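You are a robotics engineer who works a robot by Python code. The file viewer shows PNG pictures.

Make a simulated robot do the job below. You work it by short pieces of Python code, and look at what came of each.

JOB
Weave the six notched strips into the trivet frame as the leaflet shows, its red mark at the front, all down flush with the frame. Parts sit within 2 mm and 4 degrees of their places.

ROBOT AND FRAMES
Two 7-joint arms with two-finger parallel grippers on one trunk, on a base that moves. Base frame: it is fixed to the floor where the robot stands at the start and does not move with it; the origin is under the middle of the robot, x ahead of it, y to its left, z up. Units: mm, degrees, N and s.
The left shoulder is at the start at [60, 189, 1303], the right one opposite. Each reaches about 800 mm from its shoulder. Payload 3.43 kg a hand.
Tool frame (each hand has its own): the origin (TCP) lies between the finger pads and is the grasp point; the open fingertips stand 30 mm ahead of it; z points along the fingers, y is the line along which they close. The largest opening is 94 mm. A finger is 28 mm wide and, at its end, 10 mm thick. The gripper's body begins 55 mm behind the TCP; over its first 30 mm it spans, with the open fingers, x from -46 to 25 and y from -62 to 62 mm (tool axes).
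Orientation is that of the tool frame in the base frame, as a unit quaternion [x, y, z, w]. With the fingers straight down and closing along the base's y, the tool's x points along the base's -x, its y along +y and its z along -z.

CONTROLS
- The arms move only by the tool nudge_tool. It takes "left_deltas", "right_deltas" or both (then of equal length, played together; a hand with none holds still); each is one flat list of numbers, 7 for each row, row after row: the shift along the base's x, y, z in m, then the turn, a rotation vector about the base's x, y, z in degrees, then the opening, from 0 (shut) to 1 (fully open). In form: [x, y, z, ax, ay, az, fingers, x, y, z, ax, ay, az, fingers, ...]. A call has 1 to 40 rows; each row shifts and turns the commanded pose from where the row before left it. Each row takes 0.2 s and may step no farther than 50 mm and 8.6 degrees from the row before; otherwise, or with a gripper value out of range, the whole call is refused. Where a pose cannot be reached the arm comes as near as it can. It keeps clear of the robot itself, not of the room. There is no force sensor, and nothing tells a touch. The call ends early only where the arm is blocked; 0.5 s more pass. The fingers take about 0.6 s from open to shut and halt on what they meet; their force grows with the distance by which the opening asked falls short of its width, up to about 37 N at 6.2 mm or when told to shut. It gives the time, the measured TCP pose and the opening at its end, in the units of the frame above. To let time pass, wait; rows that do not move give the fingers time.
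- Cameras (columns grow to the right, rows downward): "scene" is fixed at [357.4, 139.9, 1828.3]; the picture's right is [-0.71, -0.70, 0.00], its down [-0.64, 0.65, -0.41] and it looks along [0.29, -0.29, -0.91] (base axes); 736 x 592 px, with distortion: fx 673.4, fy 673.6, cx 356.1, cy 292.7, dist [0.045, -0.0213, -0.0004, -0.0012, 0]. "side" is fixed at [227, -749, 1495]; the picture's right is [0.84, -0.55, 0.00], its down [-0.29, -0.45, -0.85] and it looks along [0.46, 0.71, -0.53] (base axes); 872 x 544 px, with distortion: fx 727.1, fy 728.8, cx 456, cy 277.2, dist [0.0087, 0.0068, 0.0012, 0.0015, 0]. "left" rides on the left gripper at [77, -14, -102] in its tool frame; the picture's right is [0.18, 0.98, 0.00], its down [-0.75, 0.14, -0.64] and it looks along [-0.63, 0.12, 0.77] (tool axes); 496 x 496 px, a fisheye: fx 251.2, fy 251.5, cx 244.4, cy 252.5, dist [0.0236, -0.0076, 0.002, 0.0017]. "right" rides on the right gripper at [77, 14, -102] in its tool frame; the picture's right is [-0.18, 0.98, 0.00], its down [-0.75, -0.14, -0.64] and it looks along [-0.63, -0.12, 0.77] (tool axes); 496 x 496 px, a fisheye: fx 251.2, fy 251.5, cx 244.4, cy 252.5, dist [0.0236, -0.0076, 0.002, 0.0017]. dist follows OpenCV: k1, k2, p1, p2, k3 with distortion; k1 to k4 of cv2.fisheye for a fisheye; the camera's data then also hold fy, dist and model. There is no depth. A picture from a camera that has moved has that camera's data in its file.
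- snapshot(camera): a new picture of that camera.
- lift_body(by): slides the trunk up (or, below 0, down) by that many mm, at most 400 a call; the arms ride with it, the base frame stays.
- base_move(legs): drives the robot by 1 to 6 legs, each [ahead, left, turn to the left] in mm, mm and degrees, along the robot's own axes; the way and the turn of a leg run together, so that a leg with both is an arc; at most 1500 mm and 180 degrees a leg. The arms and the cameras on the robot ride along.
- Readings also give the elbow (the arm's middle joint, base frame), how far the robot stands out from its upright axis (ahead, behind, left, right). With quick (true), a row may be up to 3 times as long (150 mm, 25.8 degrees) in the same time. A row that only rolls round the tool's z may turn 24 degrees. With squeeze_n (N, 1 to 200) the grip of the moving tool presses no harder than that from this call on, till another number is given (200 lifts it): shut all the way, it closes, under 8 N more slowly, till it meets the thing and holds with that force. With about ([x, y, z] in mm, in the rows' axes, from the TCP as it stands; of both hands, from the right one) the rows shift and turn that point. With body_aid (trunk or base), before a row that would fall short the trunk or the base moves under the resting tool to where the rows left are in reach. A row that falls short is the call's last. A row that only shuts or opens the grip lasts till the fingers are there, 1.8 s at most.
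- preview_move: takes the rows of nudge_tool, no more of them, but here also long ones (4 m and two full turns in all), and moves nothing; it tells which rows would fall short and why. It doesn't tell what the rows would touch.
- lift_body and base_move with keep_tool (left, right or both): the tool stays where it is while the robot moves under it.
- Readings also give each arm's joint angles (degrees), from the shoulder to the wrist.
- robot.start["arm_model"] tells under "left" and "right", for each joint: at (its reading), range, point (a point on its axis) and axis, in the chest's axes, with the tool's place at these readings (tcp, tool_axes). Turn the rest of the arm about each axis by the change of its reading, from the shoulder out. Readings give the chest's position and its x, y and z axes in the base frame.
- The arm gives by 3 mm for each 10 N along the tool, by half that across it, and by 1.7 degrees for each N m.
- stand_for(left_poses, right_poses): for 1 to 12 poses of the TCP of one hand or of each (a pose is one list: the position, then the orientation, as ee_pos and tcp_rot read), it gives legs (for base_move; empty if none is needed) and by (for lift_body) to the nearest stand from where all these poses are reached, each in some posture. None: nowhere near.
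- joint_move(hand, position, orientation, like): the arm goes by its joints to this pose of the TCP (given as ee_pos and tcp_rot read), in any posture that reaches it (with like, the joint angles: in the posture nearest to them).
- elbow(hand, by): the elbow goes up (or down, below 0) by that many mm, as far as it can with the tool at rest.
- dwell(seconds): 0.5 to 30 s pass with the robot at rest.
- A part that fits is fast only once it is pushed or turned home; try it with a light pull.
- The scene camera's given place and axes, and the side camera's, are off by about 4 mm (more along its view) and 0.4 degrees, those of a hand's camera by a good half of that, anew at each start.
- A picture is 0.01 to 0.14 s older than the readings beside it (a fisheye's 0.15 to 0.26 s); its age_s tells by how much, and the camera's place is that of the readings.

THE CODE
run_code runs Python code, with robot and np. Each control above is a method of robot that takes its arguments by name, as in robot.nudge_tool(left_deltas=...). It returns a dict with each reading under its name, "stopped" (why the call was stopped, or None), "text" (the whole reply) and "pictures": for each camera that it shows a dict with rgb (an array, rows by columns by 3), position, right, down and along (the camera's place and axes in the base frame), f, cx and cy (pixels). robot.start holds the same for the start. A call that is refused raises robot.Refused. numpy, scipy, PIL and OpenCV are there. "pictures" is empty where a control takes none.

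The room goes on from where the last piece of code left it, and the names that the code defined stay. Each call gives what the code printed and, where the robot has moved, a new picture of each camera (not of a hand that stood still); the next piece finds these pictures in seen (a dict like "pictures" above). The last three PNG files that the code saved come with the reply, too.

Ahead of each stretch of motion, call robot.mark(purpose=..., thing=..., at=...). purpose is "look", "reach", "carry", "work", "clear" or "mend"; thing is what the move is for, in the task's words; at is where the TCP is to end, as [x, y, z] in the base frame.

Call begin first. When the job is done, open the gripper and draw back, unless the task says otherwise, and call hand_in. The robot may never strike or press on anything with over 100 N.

Request:
begin()

```text
The code runs in /workdir/runs/start0.
time: 0.0
left_ee_pos: [350.1, 30.4, 1198.9]
left_tcp_rot: [0.0, 1.0, 0.0, -0.001]
left_opening: 94.3
left_joint angles: [-28.7, 14.8, 6.3, 119.6, 0.0, 39.4, 28.7]
left_elbow: [175.0, 125.9, 1592.8]
right_ee_pos: [345.3, -228.6, 1157.9]
right_tcp_rot: [-0.001, 1.0, 0.0, -0.001]
right_opening: 94.0
right_joint angles: [7.6, 9.7, 17.1, 125.1, 0.0, 28.1, -7.6]
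right_elbow: [188.6, -207.1, 1587.6]
trunk travel left (down, up): [-875.0, 115.0]
robot x, y, heading: [0.2, 1.6, 0.1]
stands out: [403.0, 230.0, 277.0, 290.0]
chest position: [1.4, -0.7, 1302.2]
chest axes: [[1.0, 0.0, -0.0011], [0.0, 1.0, 0.0005], [0.0011, -0.0005, 1.0]]
at 0 s; pictures: scene, right, left, side
```

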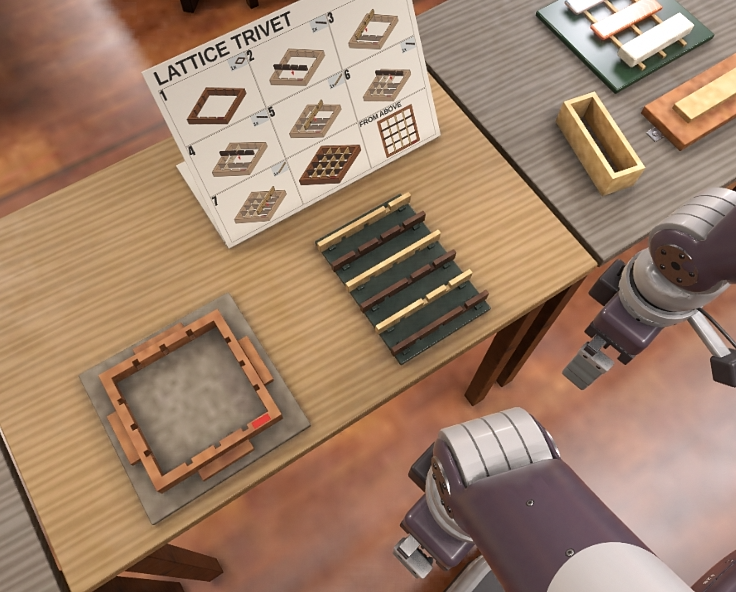

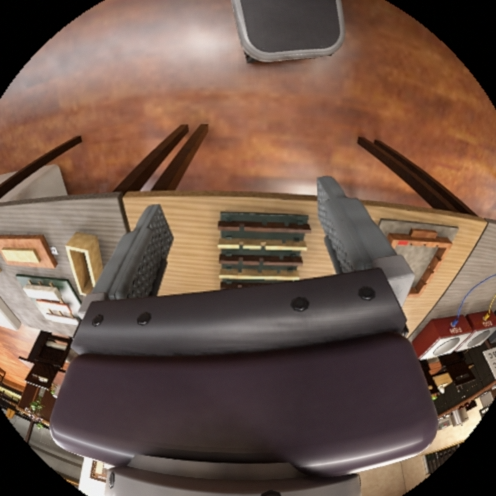

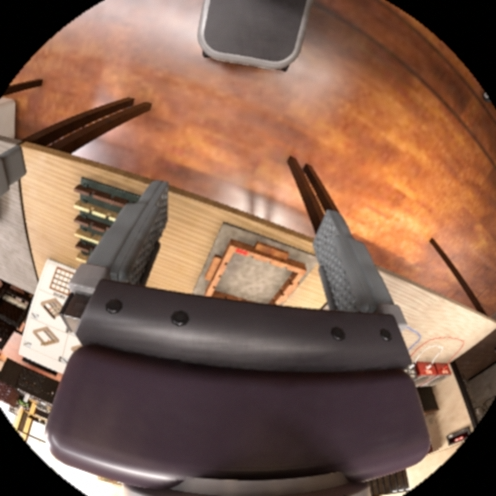

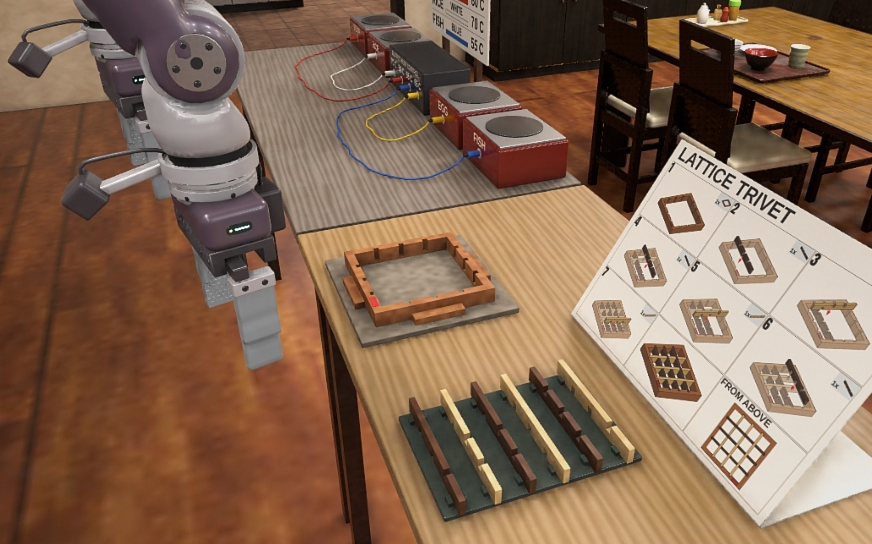

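```python
import cv2, numpy as np
from PIL import Image
print(robot.start.keys())
P=robot.start['pictures']
for k,v in P.items():
    print(k,{a:(b if a!='rgb' else b.shape) for a,b in v.items()})
def crop(img,box,s,name):
    x0,y0,x1,y1=box
    c=cv2.resize(img[y0:y1,x0:x1],None,fx=s,fy=s,interpolation=cv2.INTER_CUBIC)
    Image.fromarray(c).save(name)
crop(P['scene']['rgb'],(135,0,450,255),4,'a.png')
crop(P['side']['rgb'],(565,130,872,544),3,'b.png')
crop(P['side']['rgb'],(390,345,650,530),5,'c.png')
print(robot.start['arm_model'])
```

```text
dict_keys(['stopped', 'text', 'time', 'left_ee_pos', 'left_tcp_rot', 'left_opening', 'left_joint angles', 'left_elbow', 'right_ee_pos', 'right_tcp_rot', 'right_opening', 'right_joint angles', 'right_elbow', 'trunk travel left (down, up)', 'robot x, y, heading', 'stands out', 'chest position', 'chest axes', 'pictures', 'arm_model'])
scene {'position': array([ 357.4,  139.9, 1828.3]), 'right': array([-0.7122, -0.702 ,  0.    ]), 'down': array([-0.6413,  0.6505, -0.4069]), 'along': array([ 0.2856, -0.2898, -0.9135]), 'f': 673.4, 'cx': 356.1, 'cy': 292.7, 'fy': 673.6, 'dist': array([ 0.045 , -0.0213, -0.0004, -0.0012,  0.    ]), 'model': 'radial', 'age_s': 0.019, 'rgb': (592, 736, 3)}
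right {'position': array([ 269.9, -213.6, 1259.8]), 'right': array([1.840e-01, 9.829e-01, 5.000e-04]), 'down': array([ 0.7543, -0.1415,  0.641 ]), 'along': array([ 0.6301, -0.1176, -0.7676]), 'f': 251.2, 'cx': 244.4, 'cy': 252.5, 'fy': 251.5, 'dist': array([ 0.0236, -0.0076,  0.002 ,  0.0017]), 'model': 'fisheye', 'age_s': 0.193, 'rgb': (496, 496, 3)}
left {'position': array([ 274.4,   16.5, 1300.9]), 'right': array([-1.837e-01,  9.830e-01,  3.000e-04]), 'down': array([0.7538, 0.1407, 0.6418]), 'along': array([ 0.6309,  0.1181, -0.7669]), 'f': 251.2, 'cx': 244.4, 'cy': 252.5, 'fy': 251.5, 'dist': array([ 0.0236, -0.0076,  0.002 ,  0.0017]), 'model': 'fisheye', 'age_s': 0.226, 'rgb': (496, 496, 3)}
side {'position': array([ 227., -749., 1495.]), 'right': array([ 0.836 , -0.5488,  0.    ]), 'down': array([-0.2928, -0.446 , -0.8458]), 'along': array([ 0.4642,  0.7071, -0.5335]), 'f': 727.1, 'cx': 456.0, 'cy': 277.2, 'fy': 728.8, 'dist': array([0.0087, 0.0068, 0.0012, 0.0015, 0.    ]), 'model': 'radial', 'age_s': 0.024, 'rgb': (544, 872, 3)}
{'left': {'at': [-28.72, 14.81, 6.25, 119.57, 0.0, 39.36, 28.72], 'range': [[-129.0, 129.0], [-18.0, 155.0], [-26.0, 95.0], [2.0, 147.0], [-164.0, 164.0], [-115.0, 55.0], [-172.0, 172.0]], 'point': [[58.7, 189.5, -99.6], [58.6, 189.5, 0.4], [94.0, 170.1, 153.9], [172.3, 127.2, 289.7], [244.0, 87.9, 244.9], [346.5, 31.8, 102.8], [346.5, 31.8, 32.8]], 'axis': [[-0.0011, 0.0005, 1.0], [0.4805, 0.877, 0.0001], [0.4805, 0.877, 0.0001], [0.4805, 0.877, 0.0001], [-0.5571, 0.3052, 0.7723], [0.4806, 0.877, 0.0001], [-0.0012, 0.0005, 1.0]], 'slides': [False, False, False, False, False, False, False], 'tcp': [346.7, 31.7, -102.2], 'tool_axes': [[-1.0, 0.0, -0.0012], [0.0, 1.0, -0.0005], [0.0012, -0.0005, -1.0]]}, 'right': {'at': [7.64, 9.67, 17.15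, 125.11, -0.01, 28.08, -7.64], 'range': [[-129.0, 129.0], [-18.0, 155.0], [-26.0, 95.0], [2.0, 147.0], [-164.0, 164.0], [-115.0, 55.0], [-172.0, 172.0]], 'point': [[58.7, -188.2, -99.4], [58.6, -188.1, 0.6], [84.8, -191.6, 157.1], [186.4, -205.2, 283.3], [257.1, -214.7, 223.3], [343.1, -226.3, 61.1], [343.2, -226.3, -8.9]], 'axis': [[0.0011, -0.0005, -1.0], [0.133, 0.9911, -0.0004], [0.133, 0.9911, -0.0004], [0.133, 0.9911, -0.0004], [0.4675, -0.0631, -0.8817], [0.1329, 0.9911, -0.0005], [0.001, -0.0006, -1.0]], 'slides': [False, False, False, False, False, False, False], 'tcp': [343.3, -226.4, -143.9], 'tool_axes': [[-1.0, -0.0001, -0.001], [-0.0001, 1.0, -0.0006], [0.001, -0.0006, -1.0]]}}
at 0 s; pictures: a.png, b.png, c.png
```

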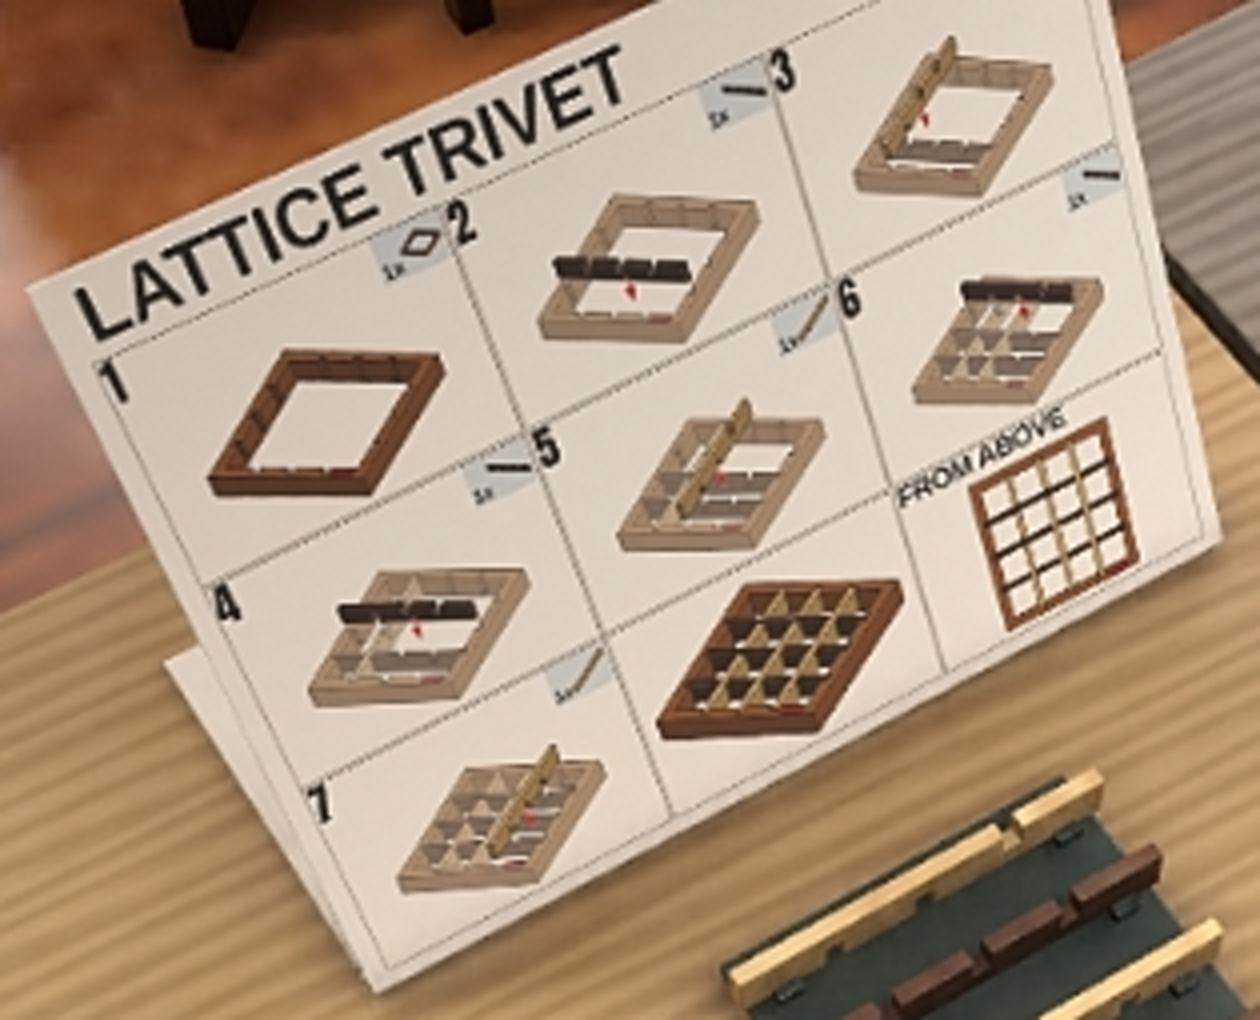

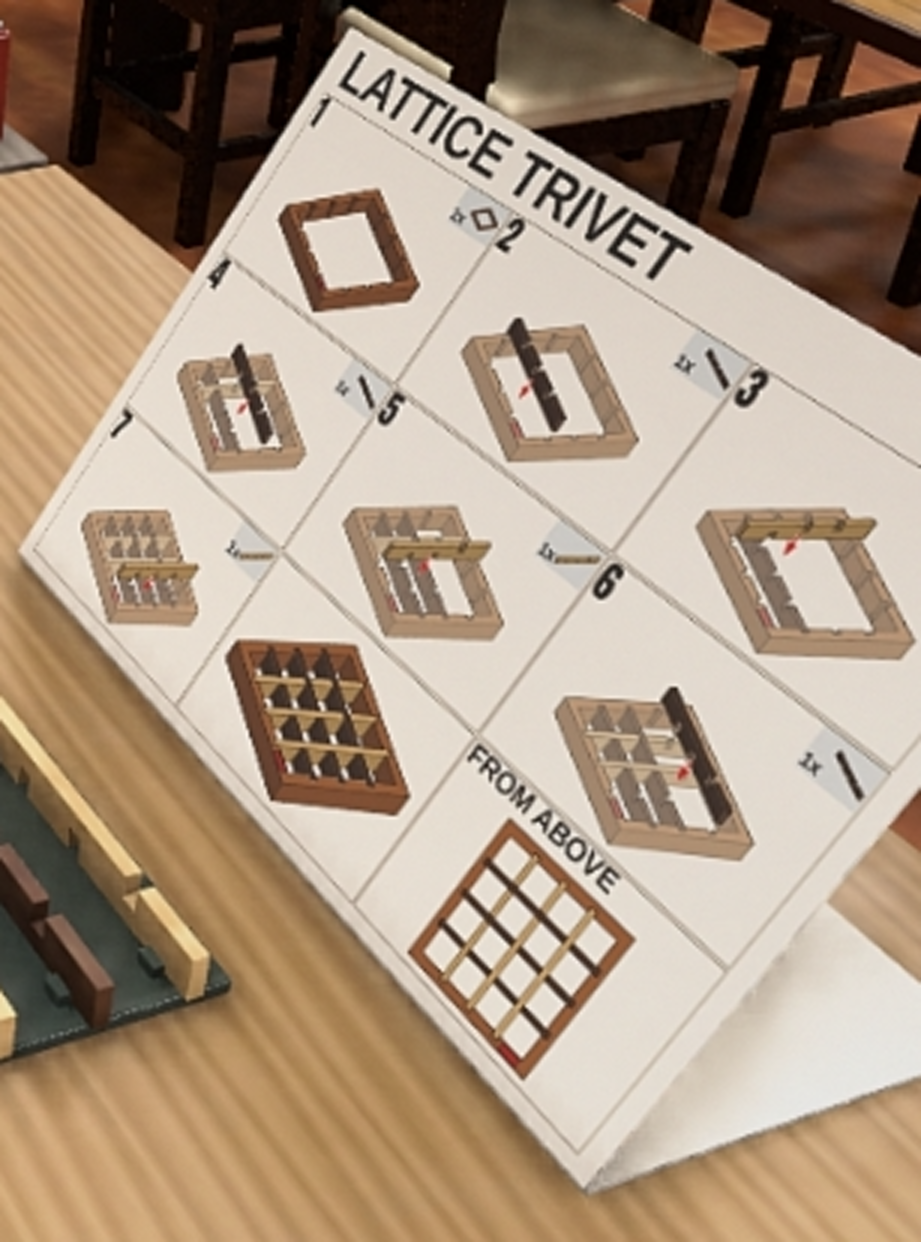

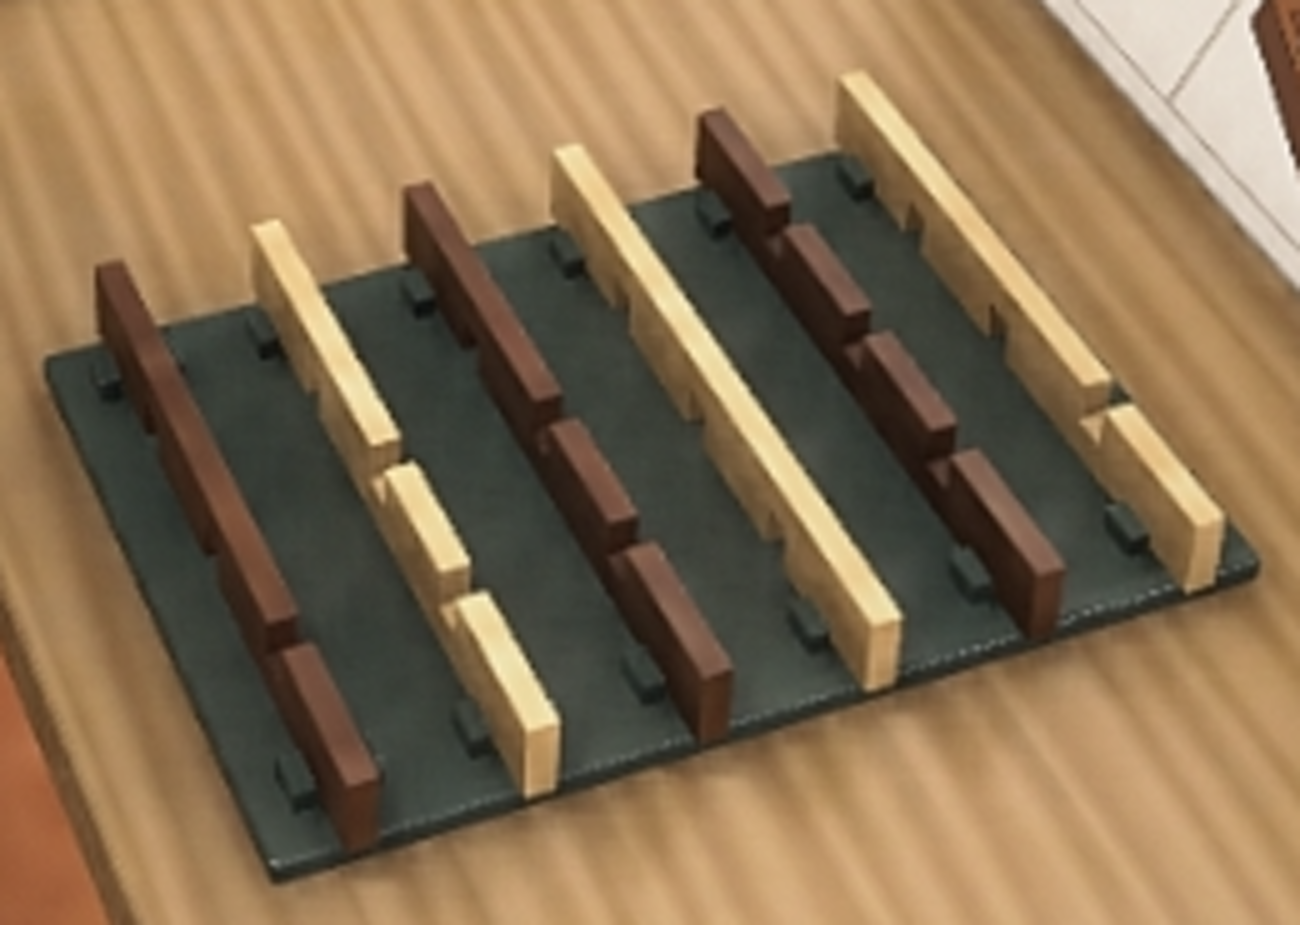

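```python
from scipy.spatial.transform import Rotation as Rot
from scipy.optimize import least_squares
def Rc(c): return np.array([c['right'],c['down'],c['along']])
def Kc(c): return np.array([[c['f'],0,c['cx']],[0,c['fy'],c['cy']],[0,0,1.]])
def proj(c,X):
    X=np.atleast_2d(np.array(X,float)); q=(X-c['position'])@Rc(c).T
    d=c['dist']
    if c['model']=='fisheye':
        r=np.hypot(q[:,0],q[:,1]); th=np.arctan2(r,q[:,2])
        td=th*(1+d[0]*th**2+d[1]*th**4+d[2]*th**6+d[3]*th**8)
        s=td/np.maximum(r,1e-9); x=q[:,0]*s; y=q[:,1]*s
    else:
        a=q[:,0]/q[:,2]; b=q[:,1]/q[:,2]; r2=a*a+b*b
        k=1+d[0]*r2+d[1]*r2**2+d[4]*r2**3
        x=a*k+2*d[2]*a*b+d[3]*(r2+2*a*a); y=b*k+d[2]*(r2+2*b*b)+2*d[3]*a*b
    return np.stack([c['f']*x+c['cx'],c['fy']*y+c['cy']],1)
def ray(c,uv):
    uv=np.array(uv,float).reshape(-1,1,2)
    if c['model']=='fisheye':
        x=(uv[:,0,0]-c['cx'])/c['f']; y=(uv[:,0,1]-c['cy'])/c['fy']; td=np.hypot(x,y); th=td.copy(); d=c['dist']
        for i in range(20): th=td/(1+d[0]*th**2+d[1]*th**4+d[2]*th**6+d[3]*th**8)
        s=np.sin(th)/np.maximum(td,1e-9); q=np.stack([x*s,y*s,np.cos(th)],1)
    else:
        p=cv2.undistortPoints(uv,Kc(c),c['dist'])[:,0]; q=np.c_[p,np.ones(len(p))]
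    r=q@Rc(c); return r/np.linalg.norm(r,axis=1)[:,None]
def onz(c,uv,z):
    r=ray(c,uv); t=(z-c['position'][2])/r[:,2]; return c['position']+r*t[:,None]
def tri(obs):
    A=np.zeros((3,3)); b=np.zeros(3); L=[]
    for c,uv in obs:
        r=ray(c,uv)[0]; M=np.eye(3)-np.outer(r,r); A+=M; b+=M@c['position']; L.append((M,c['position']))
    X=np.linalg.solve(A,b); return X,[np.linalg.norm(M@(X-p)) for M,p in L]
S=P['scene']; D=P['side']
s2=robot.snapshot(camera='scene')['pictures']['scene']
print(np.abs(s2['rgb'].astype(int)-S['rgb']).mean())
crop(S['rgb'],(70,285,320,530),5,'a.png')
crop(D['rgb'],(315,220,530,355),6,'b.png')
crop(S['rgb'],(305,180,500,375),6,'c.png')
```

```text
0.7965498616823345
at 0 s; pictures: a.png, b.png, c.png
```

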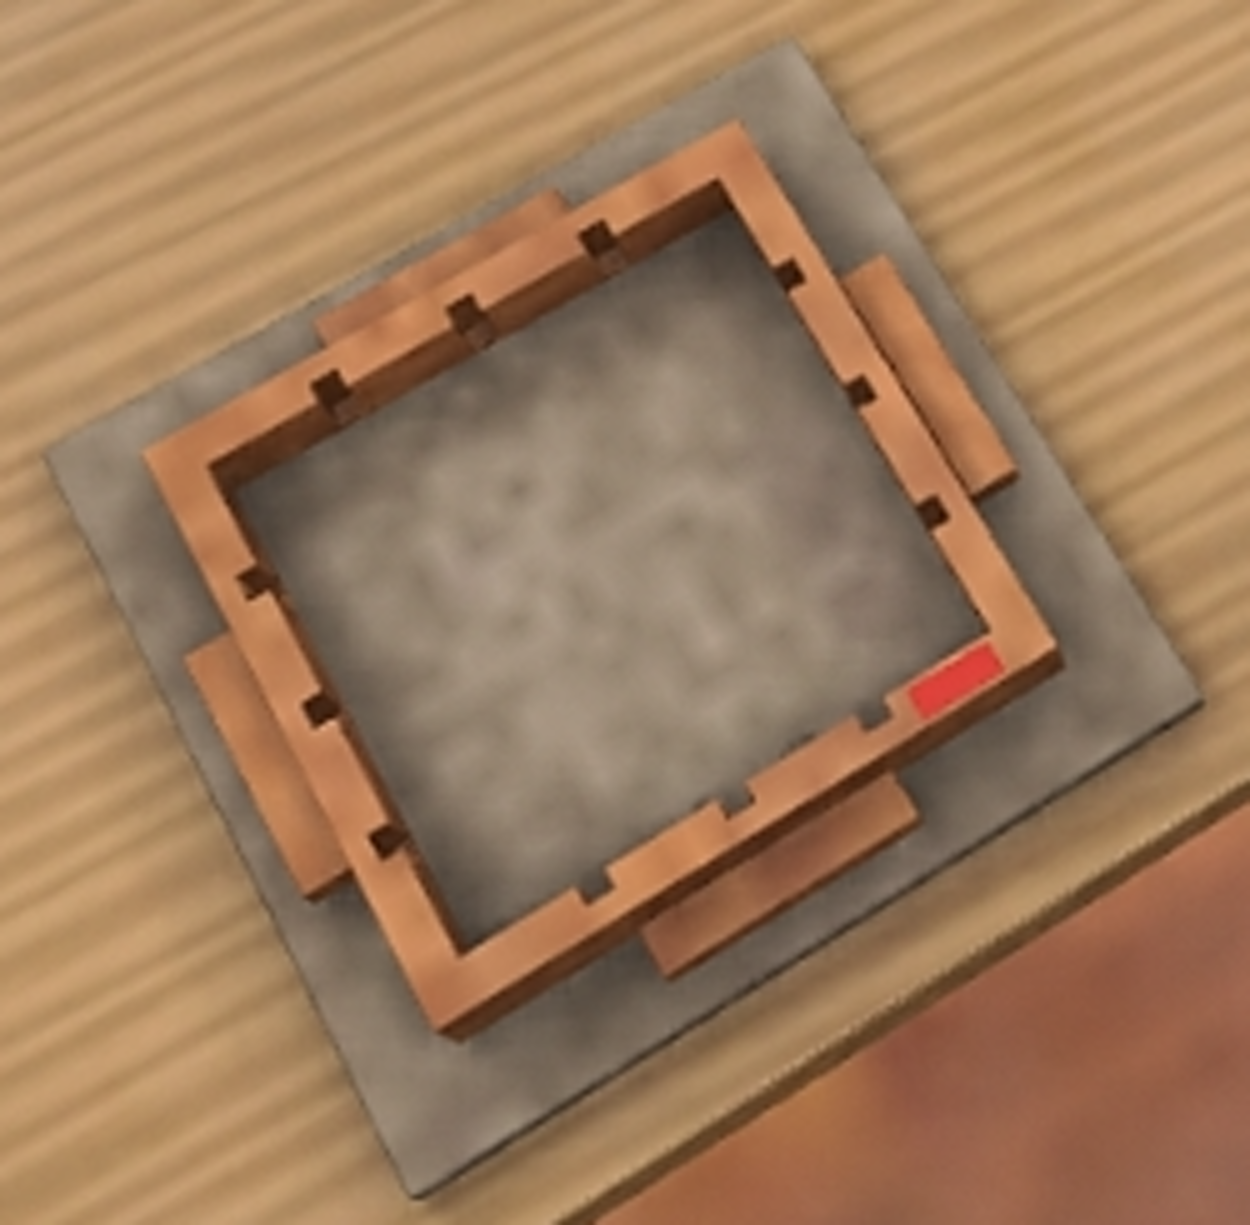

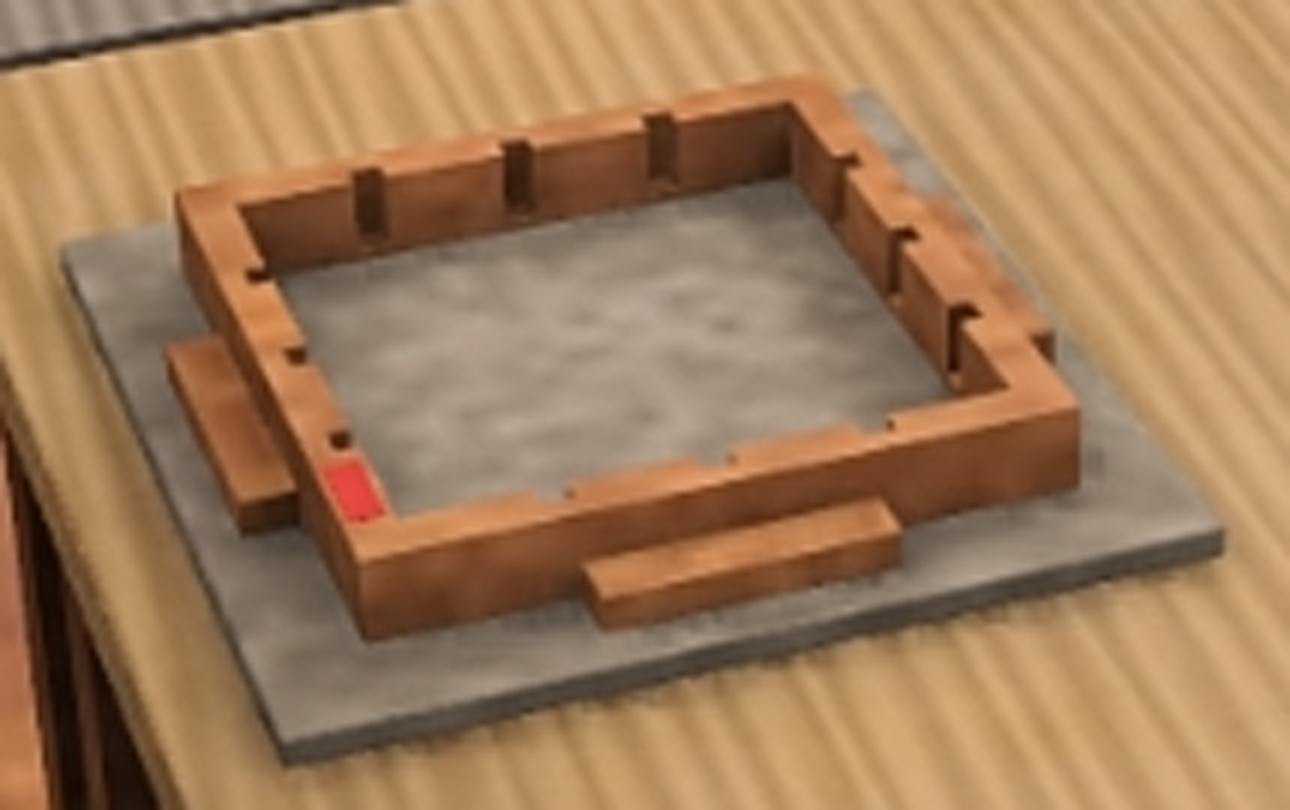

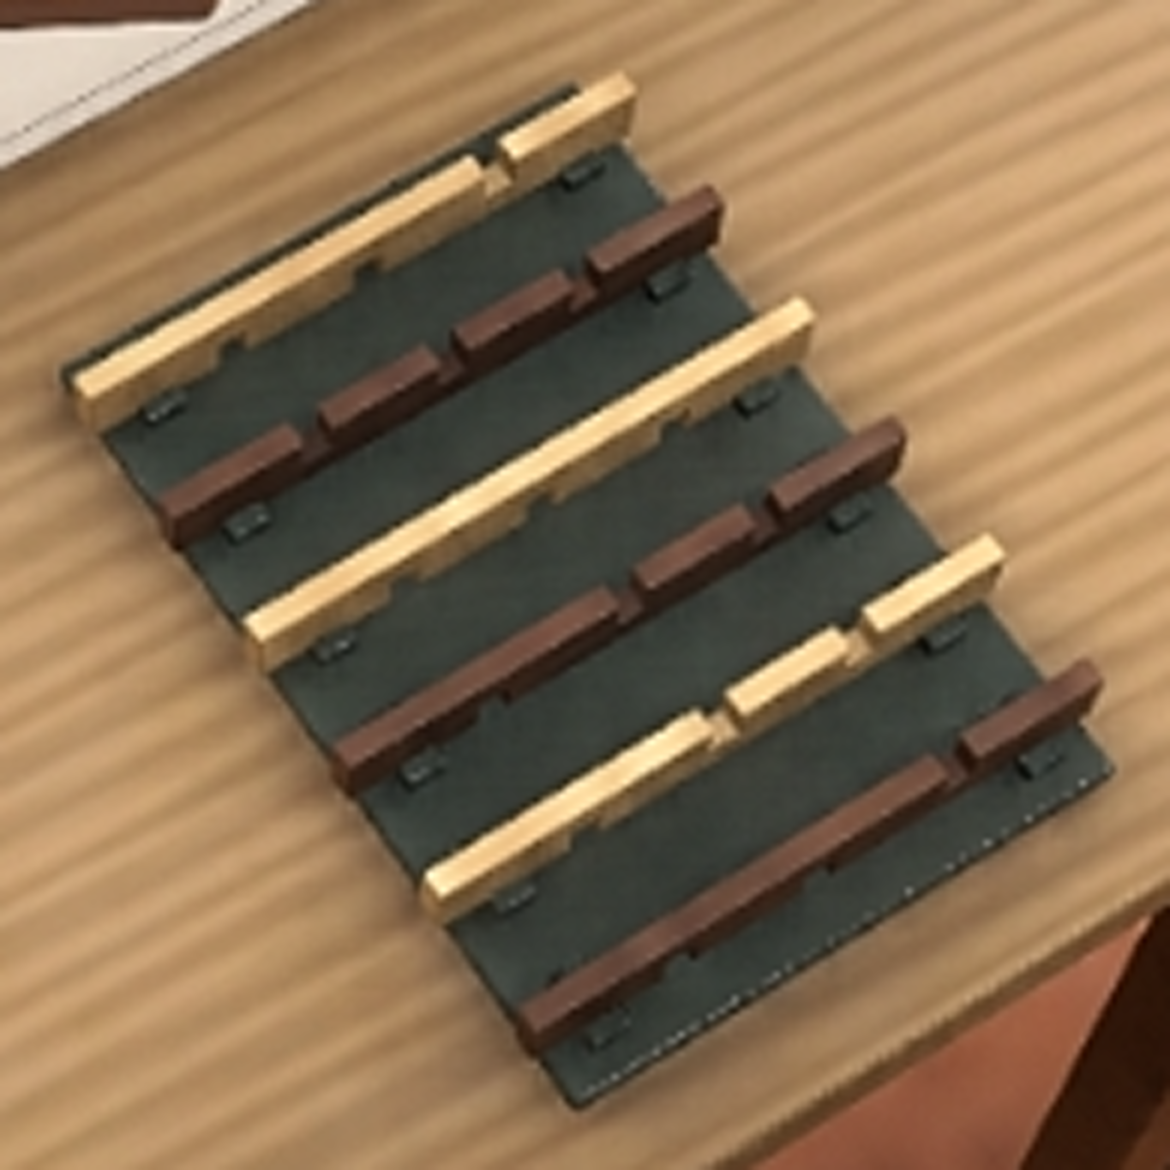

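```python
def avg(cam,n=6):
    L=[robot.snapshot(camera=cam)['pictures'][cam] for i in range(n)]
    c=dict(L[-1]); c['f32']=np.mean([l['rgb'].astype(np.float32) for l in L],0); c['rgb']=np.clip(c['f32']+.5,0,255).astype(np.uint8); return c
S0=avg('scene',8); D0=avg('side',8)
def cp(box,s,p): return ((p[0]+.5)/s-.5+box[0],(p[1]+.5)/s-.5+box[1])
# leaflet corners
TL,e=tri([(S0,cp((135,0),4,(28,290))),(D0,cp((565,130),3,(352,30)))]);print(TL,e)
BL,e=tri([(S0,cp((135,0),4,(378,992))),(D0,cp((565,130),3,(20,552)))]);print(BL,e)
BR,e=tri([(S0,cp((135,0),4,(1222,541))),(D0,cp((565,130),3,(590,1190)))]);print(BR,e)
def plane_view(c,O,u,v,W,H,s,interp=cv2.INTER_CUBIC):
    a,b=np.meshgrid(np.arange(int(W*s))/s,np.arange(int(H*s))/s)
    X=O+a[...,None]*u+b[...,None]*v
    uv=proj(c,X.reshape(-1,3)).reshape(a.shape+(2,)).astype(np.float32)
    return cv2.remap(c['rgb'],uv[...,0],uv[...,1],interp)
u=(BR-BL);W=np.linalg.norm(u);u/=W;v=BL-TL;H=np.linalg.norm(v);v/=H;print(W,H,u@v)
Image.fromarray(plane_view(S0,TL,u,v,W,H,4.5,cv2.INTER_LANCZOS4)).save('a.png')
Image.fromarray(plane_view(D0,TL,u,v,W,H,4.5,cv2.INTER_LANCZOS4)).save('b.png')
```

```text
[1017.08729724 -117.03559061 1113.34408663] [np.float64(2.1326641249790925), np.float64(2.132664124979342)]
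[870.54869006 -83.22251694 853.04538388] [np.float64(4.122715031854588), np.float64(4.122715031854304)]
[ 775.94471305 -493.63250622  854.81864462] [np.float64(6.118184990365434), np.float64(6.118184990365636)]
421.1762294043294 300.6198629458693 -0.0037568189070308518
at 0 s; pictures: a.png, b.png
```

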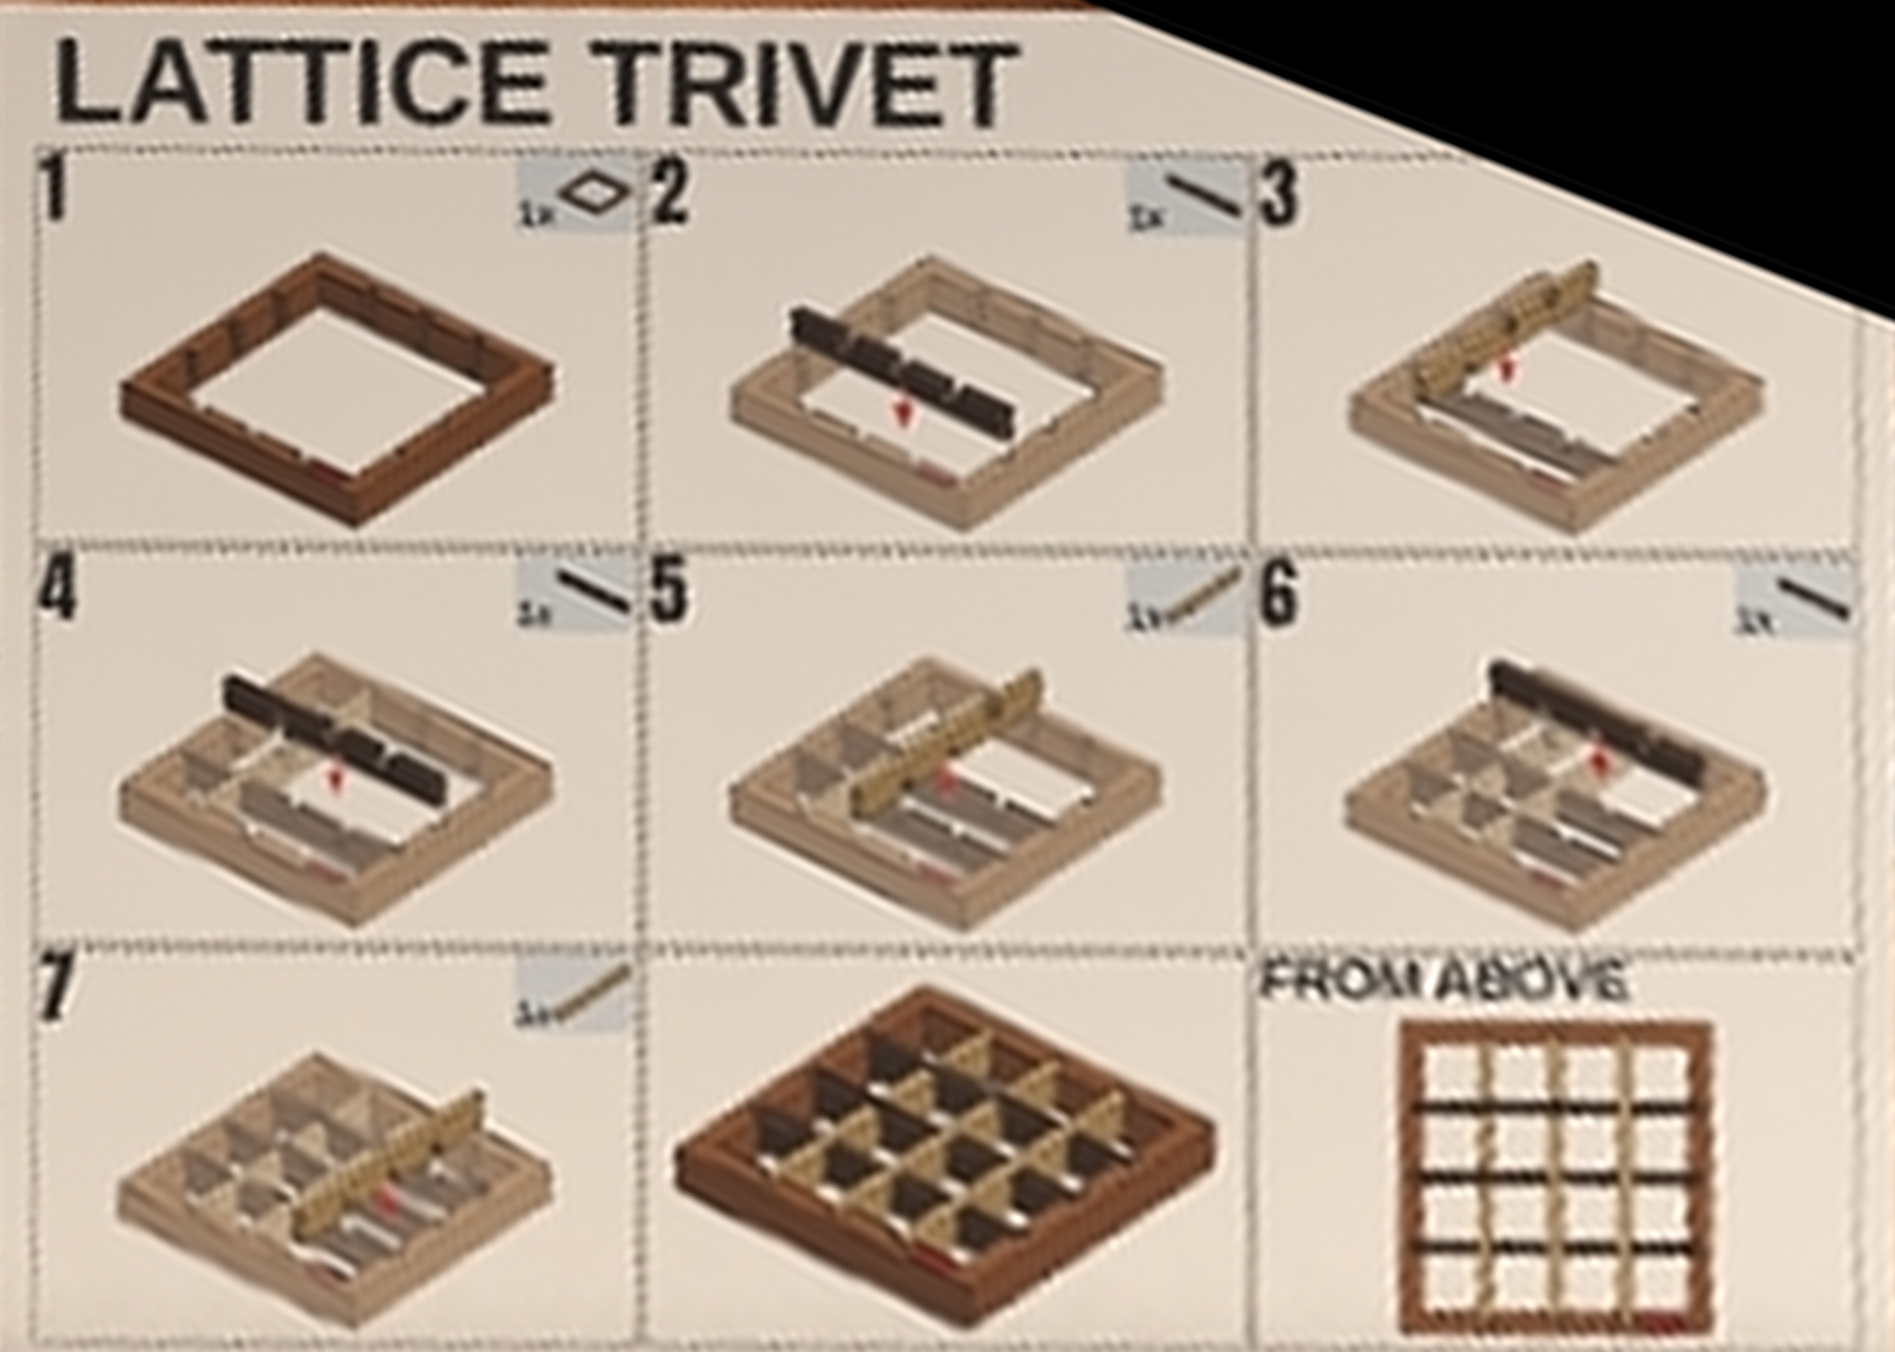

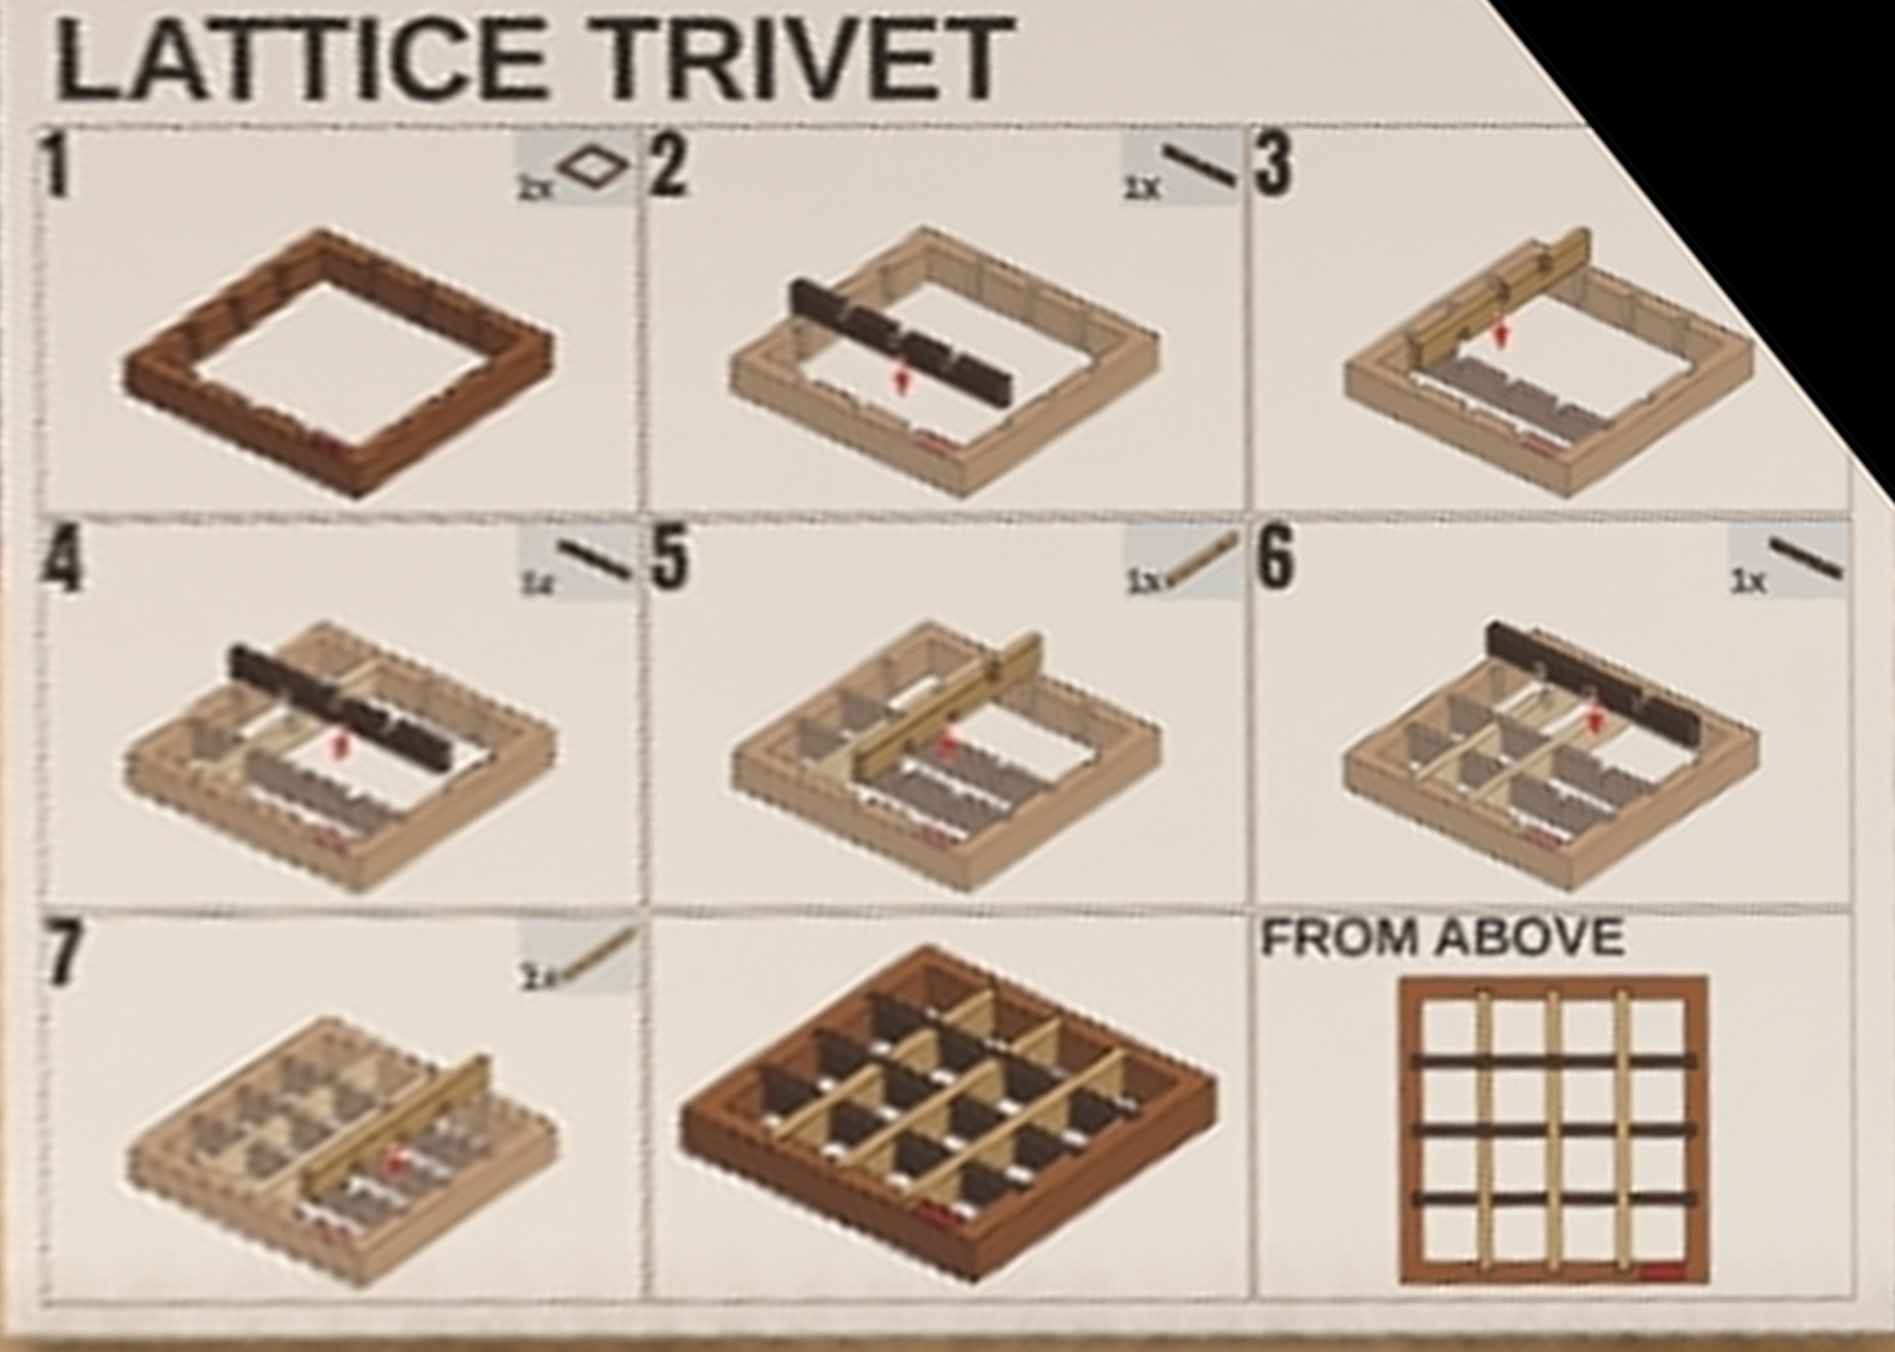

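```python
np.set_printoptions(precision=2,suppress=True,linewidth=150)
fs={'BL':(145,455),'BR':(738,121),'FR':(1058,645),'FL':(440,1027),'iBL':(208,467),'iBR':(720,179),'iFR':(989,630),'iFL':(463,954),'pBL':(45,455),'pBR':(790,36),'pFR':(1203,701),'pFL':(415,1195)}
fd={'FL':(175,192),'BL':(815,70),'BR':(1080,405),'FR':(360,562),'iFL':(238,207),'iBL':(790,101),'iBR':(1010,388),'iFR':(395,518),'pFL':(60,247),'pBL':(872,88),'pBR':(1226,527),'pFR':(284,744)}
F={}
for k in fs:
    F[k],e=tri([(S0,cp((70,285),5,fs[k])),(D0,cp((315,220),6,fd[k]))]);print(k,F[k],np.array(e))
for a,b in [('BL','BR'),('BR','FR'),('FR','FL'),('FL','BL'),('iBL','iBR'),('iBR','iFR'),('pBL','pBR'),('pBR','pFR')]:
    d=F[a]-F[b];print(a,b,np.linalg.norm(d),np.degrees(np.arctan2(d[1],d[0])))
ss=[((527,1022),(1094,668)),((432,888),(995,545)),((338,757),(900,425)),((252,628),(806,305)),((165,506),(716,193)),((80,388),(626,79))]
sd=[((110,263),(362,780)),((267,224),(543,724)),((419,185),(717,670)),((568,147),(886,620)),((710,111),(1048,570)),((852,73),(1208,522))]
for a,b in zip(ss,sd):
    A,e=tri([(S0,cp((305,180),6,a[0])),(D0,cp((390,345),5,b[0]))]);B,e2=tri([(S0,cp((305,180),6,a[1])),(D0,cp((390,345),5,b[1]))])
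    d=A-B;print(A,B,(A+B)/2,np.linalg.norm(d),np.degrees(np.arctan2(d[1],d[0])),e[0],e2[0])
```

```text
BL [830.44 193.98 881.85] [3.7 3.7]
BR [788.9    5.35 882.41] [4.24 4.24]
FR [601.84  47.05 881.17] [4.64 4.64]
FL [643.7  235.1  880.73] [4. 4.]
iBL [815.03 183.56 881.06] [3.74 3.74]
iBR [778.26  21.56 882.62] [4.28 4.28]
iFR [618.19  58.1  881.91] [3.98 3.98]
iFL [654.82 218.73 880.21] [4.21 4.21]
pBL [864.95 216.06 855.11] [3.9 3.9]
pBR [811.36 -28.92 855.74] [4.17 4.17]
pFR [567.38  25.87 853.41] [5.37 5.37]
pFL [621.92 270.3  852.52] [3.98 3.98]
BL BR 193.15009752575767 77.57980519640154
BR FR 191.65805411526202 -12.567281086303096
FR FL 192.6544589498102 -102.55074544913143
FL BL 191.21769669445422 167.58094914373606
iBL iBR 166.12896308378933 77.2106527877199
iBR iFR 164.18870452773163 -12.861671209668291
pBL pBR 250.7711867831816 77.66206918393351
pBR pFR 250.0752224536768 -12.655684705379677
[ 556.52 -135.45  876.4 ] [ 518.1  -307.71  878.  ] [ 537.31 -221.58  877.2 ] 176.49514631634125 77.42799542702403 5.684736987896728 5.59496155267469
[ 597.86 -144.68  876.22] [ 559.22 -316.75  878.19] [ 578.54 -230.72  877.2 ] 176.36219957290223 77.34348872805597 5.461916033170411 5.641089466436117
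[ 639.41 -153.61  876.23] [ 599.98 -325.88  878.7 ] [ 619.69 -239.74  877.47] 176.7408522131397 77.10829899507137 5.0054382417998 5.576625790048501
[ 680.19 -163.6   877.26] [ 641.2  -335.31  878.84] [ 660.69 -249.46  878.05] 176.08590820896418 77.20631400025664 4.786198830607353 4.945447474086978
[ 720.95 -172.46  877.29] [ 681.65 -344.12  879.01] [ 701.3  -258.29  878.15] 176.10924885376218 77.10600211703932 4.358999935381705 4.889638786148202
[ 762.15 -181.27  877.69] [ 723.13 -353.35  879.15] [ 742.64 -267.31  878.42] 176.45162774364616 77.22468492677903 4.6405819158402455 4.355201740369815
at 0 s; pictures: none, as the robot has not moved
```

```python
R0=avg('right',6); L0=avg('left',6)
def axes(yaw):
    a=np.radians(yaw); return np.array([np.cos(a),np.sin(a),0]),np.array([-np.sin(a),np.cos(a),0])
def topview(c,C,yaw,W,H,s):
    ex,ey=axes(yaw); O=np.array(C,float)+ex*H/2+ey*W/2
    return plane_view(c,O,-ey,-ex,W,H,s)
a=topview(S0,[716,120,881.5],-12.6,220,220,6)
Image.fromarray(a).save('a.png')
a=topview(S0,[640,-245,877.5],-12.7,200,260,5)
Image.fromarray(a).save('b.png')
crop(R0['rgb'],(200,180,480,300),5,'c.png')
print(onz(R0,[(250,58),(330,55),(290,60)],30),onz(R0,[(250,58),(330,55),(290,55)],200))
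```

```text
[[ 191.47 -173.33   30.  ]
 [ 213.18  189.69   30.  ]
 [ 225.26    0.98   30.  ]] [[ 202.31 -178.9   200.  ]
 [ 221.02  133.94  200.  ]
 [ 211.    -25.62  200.  ]]
at 0 s; pictures: a.png, b.png, c.png
```

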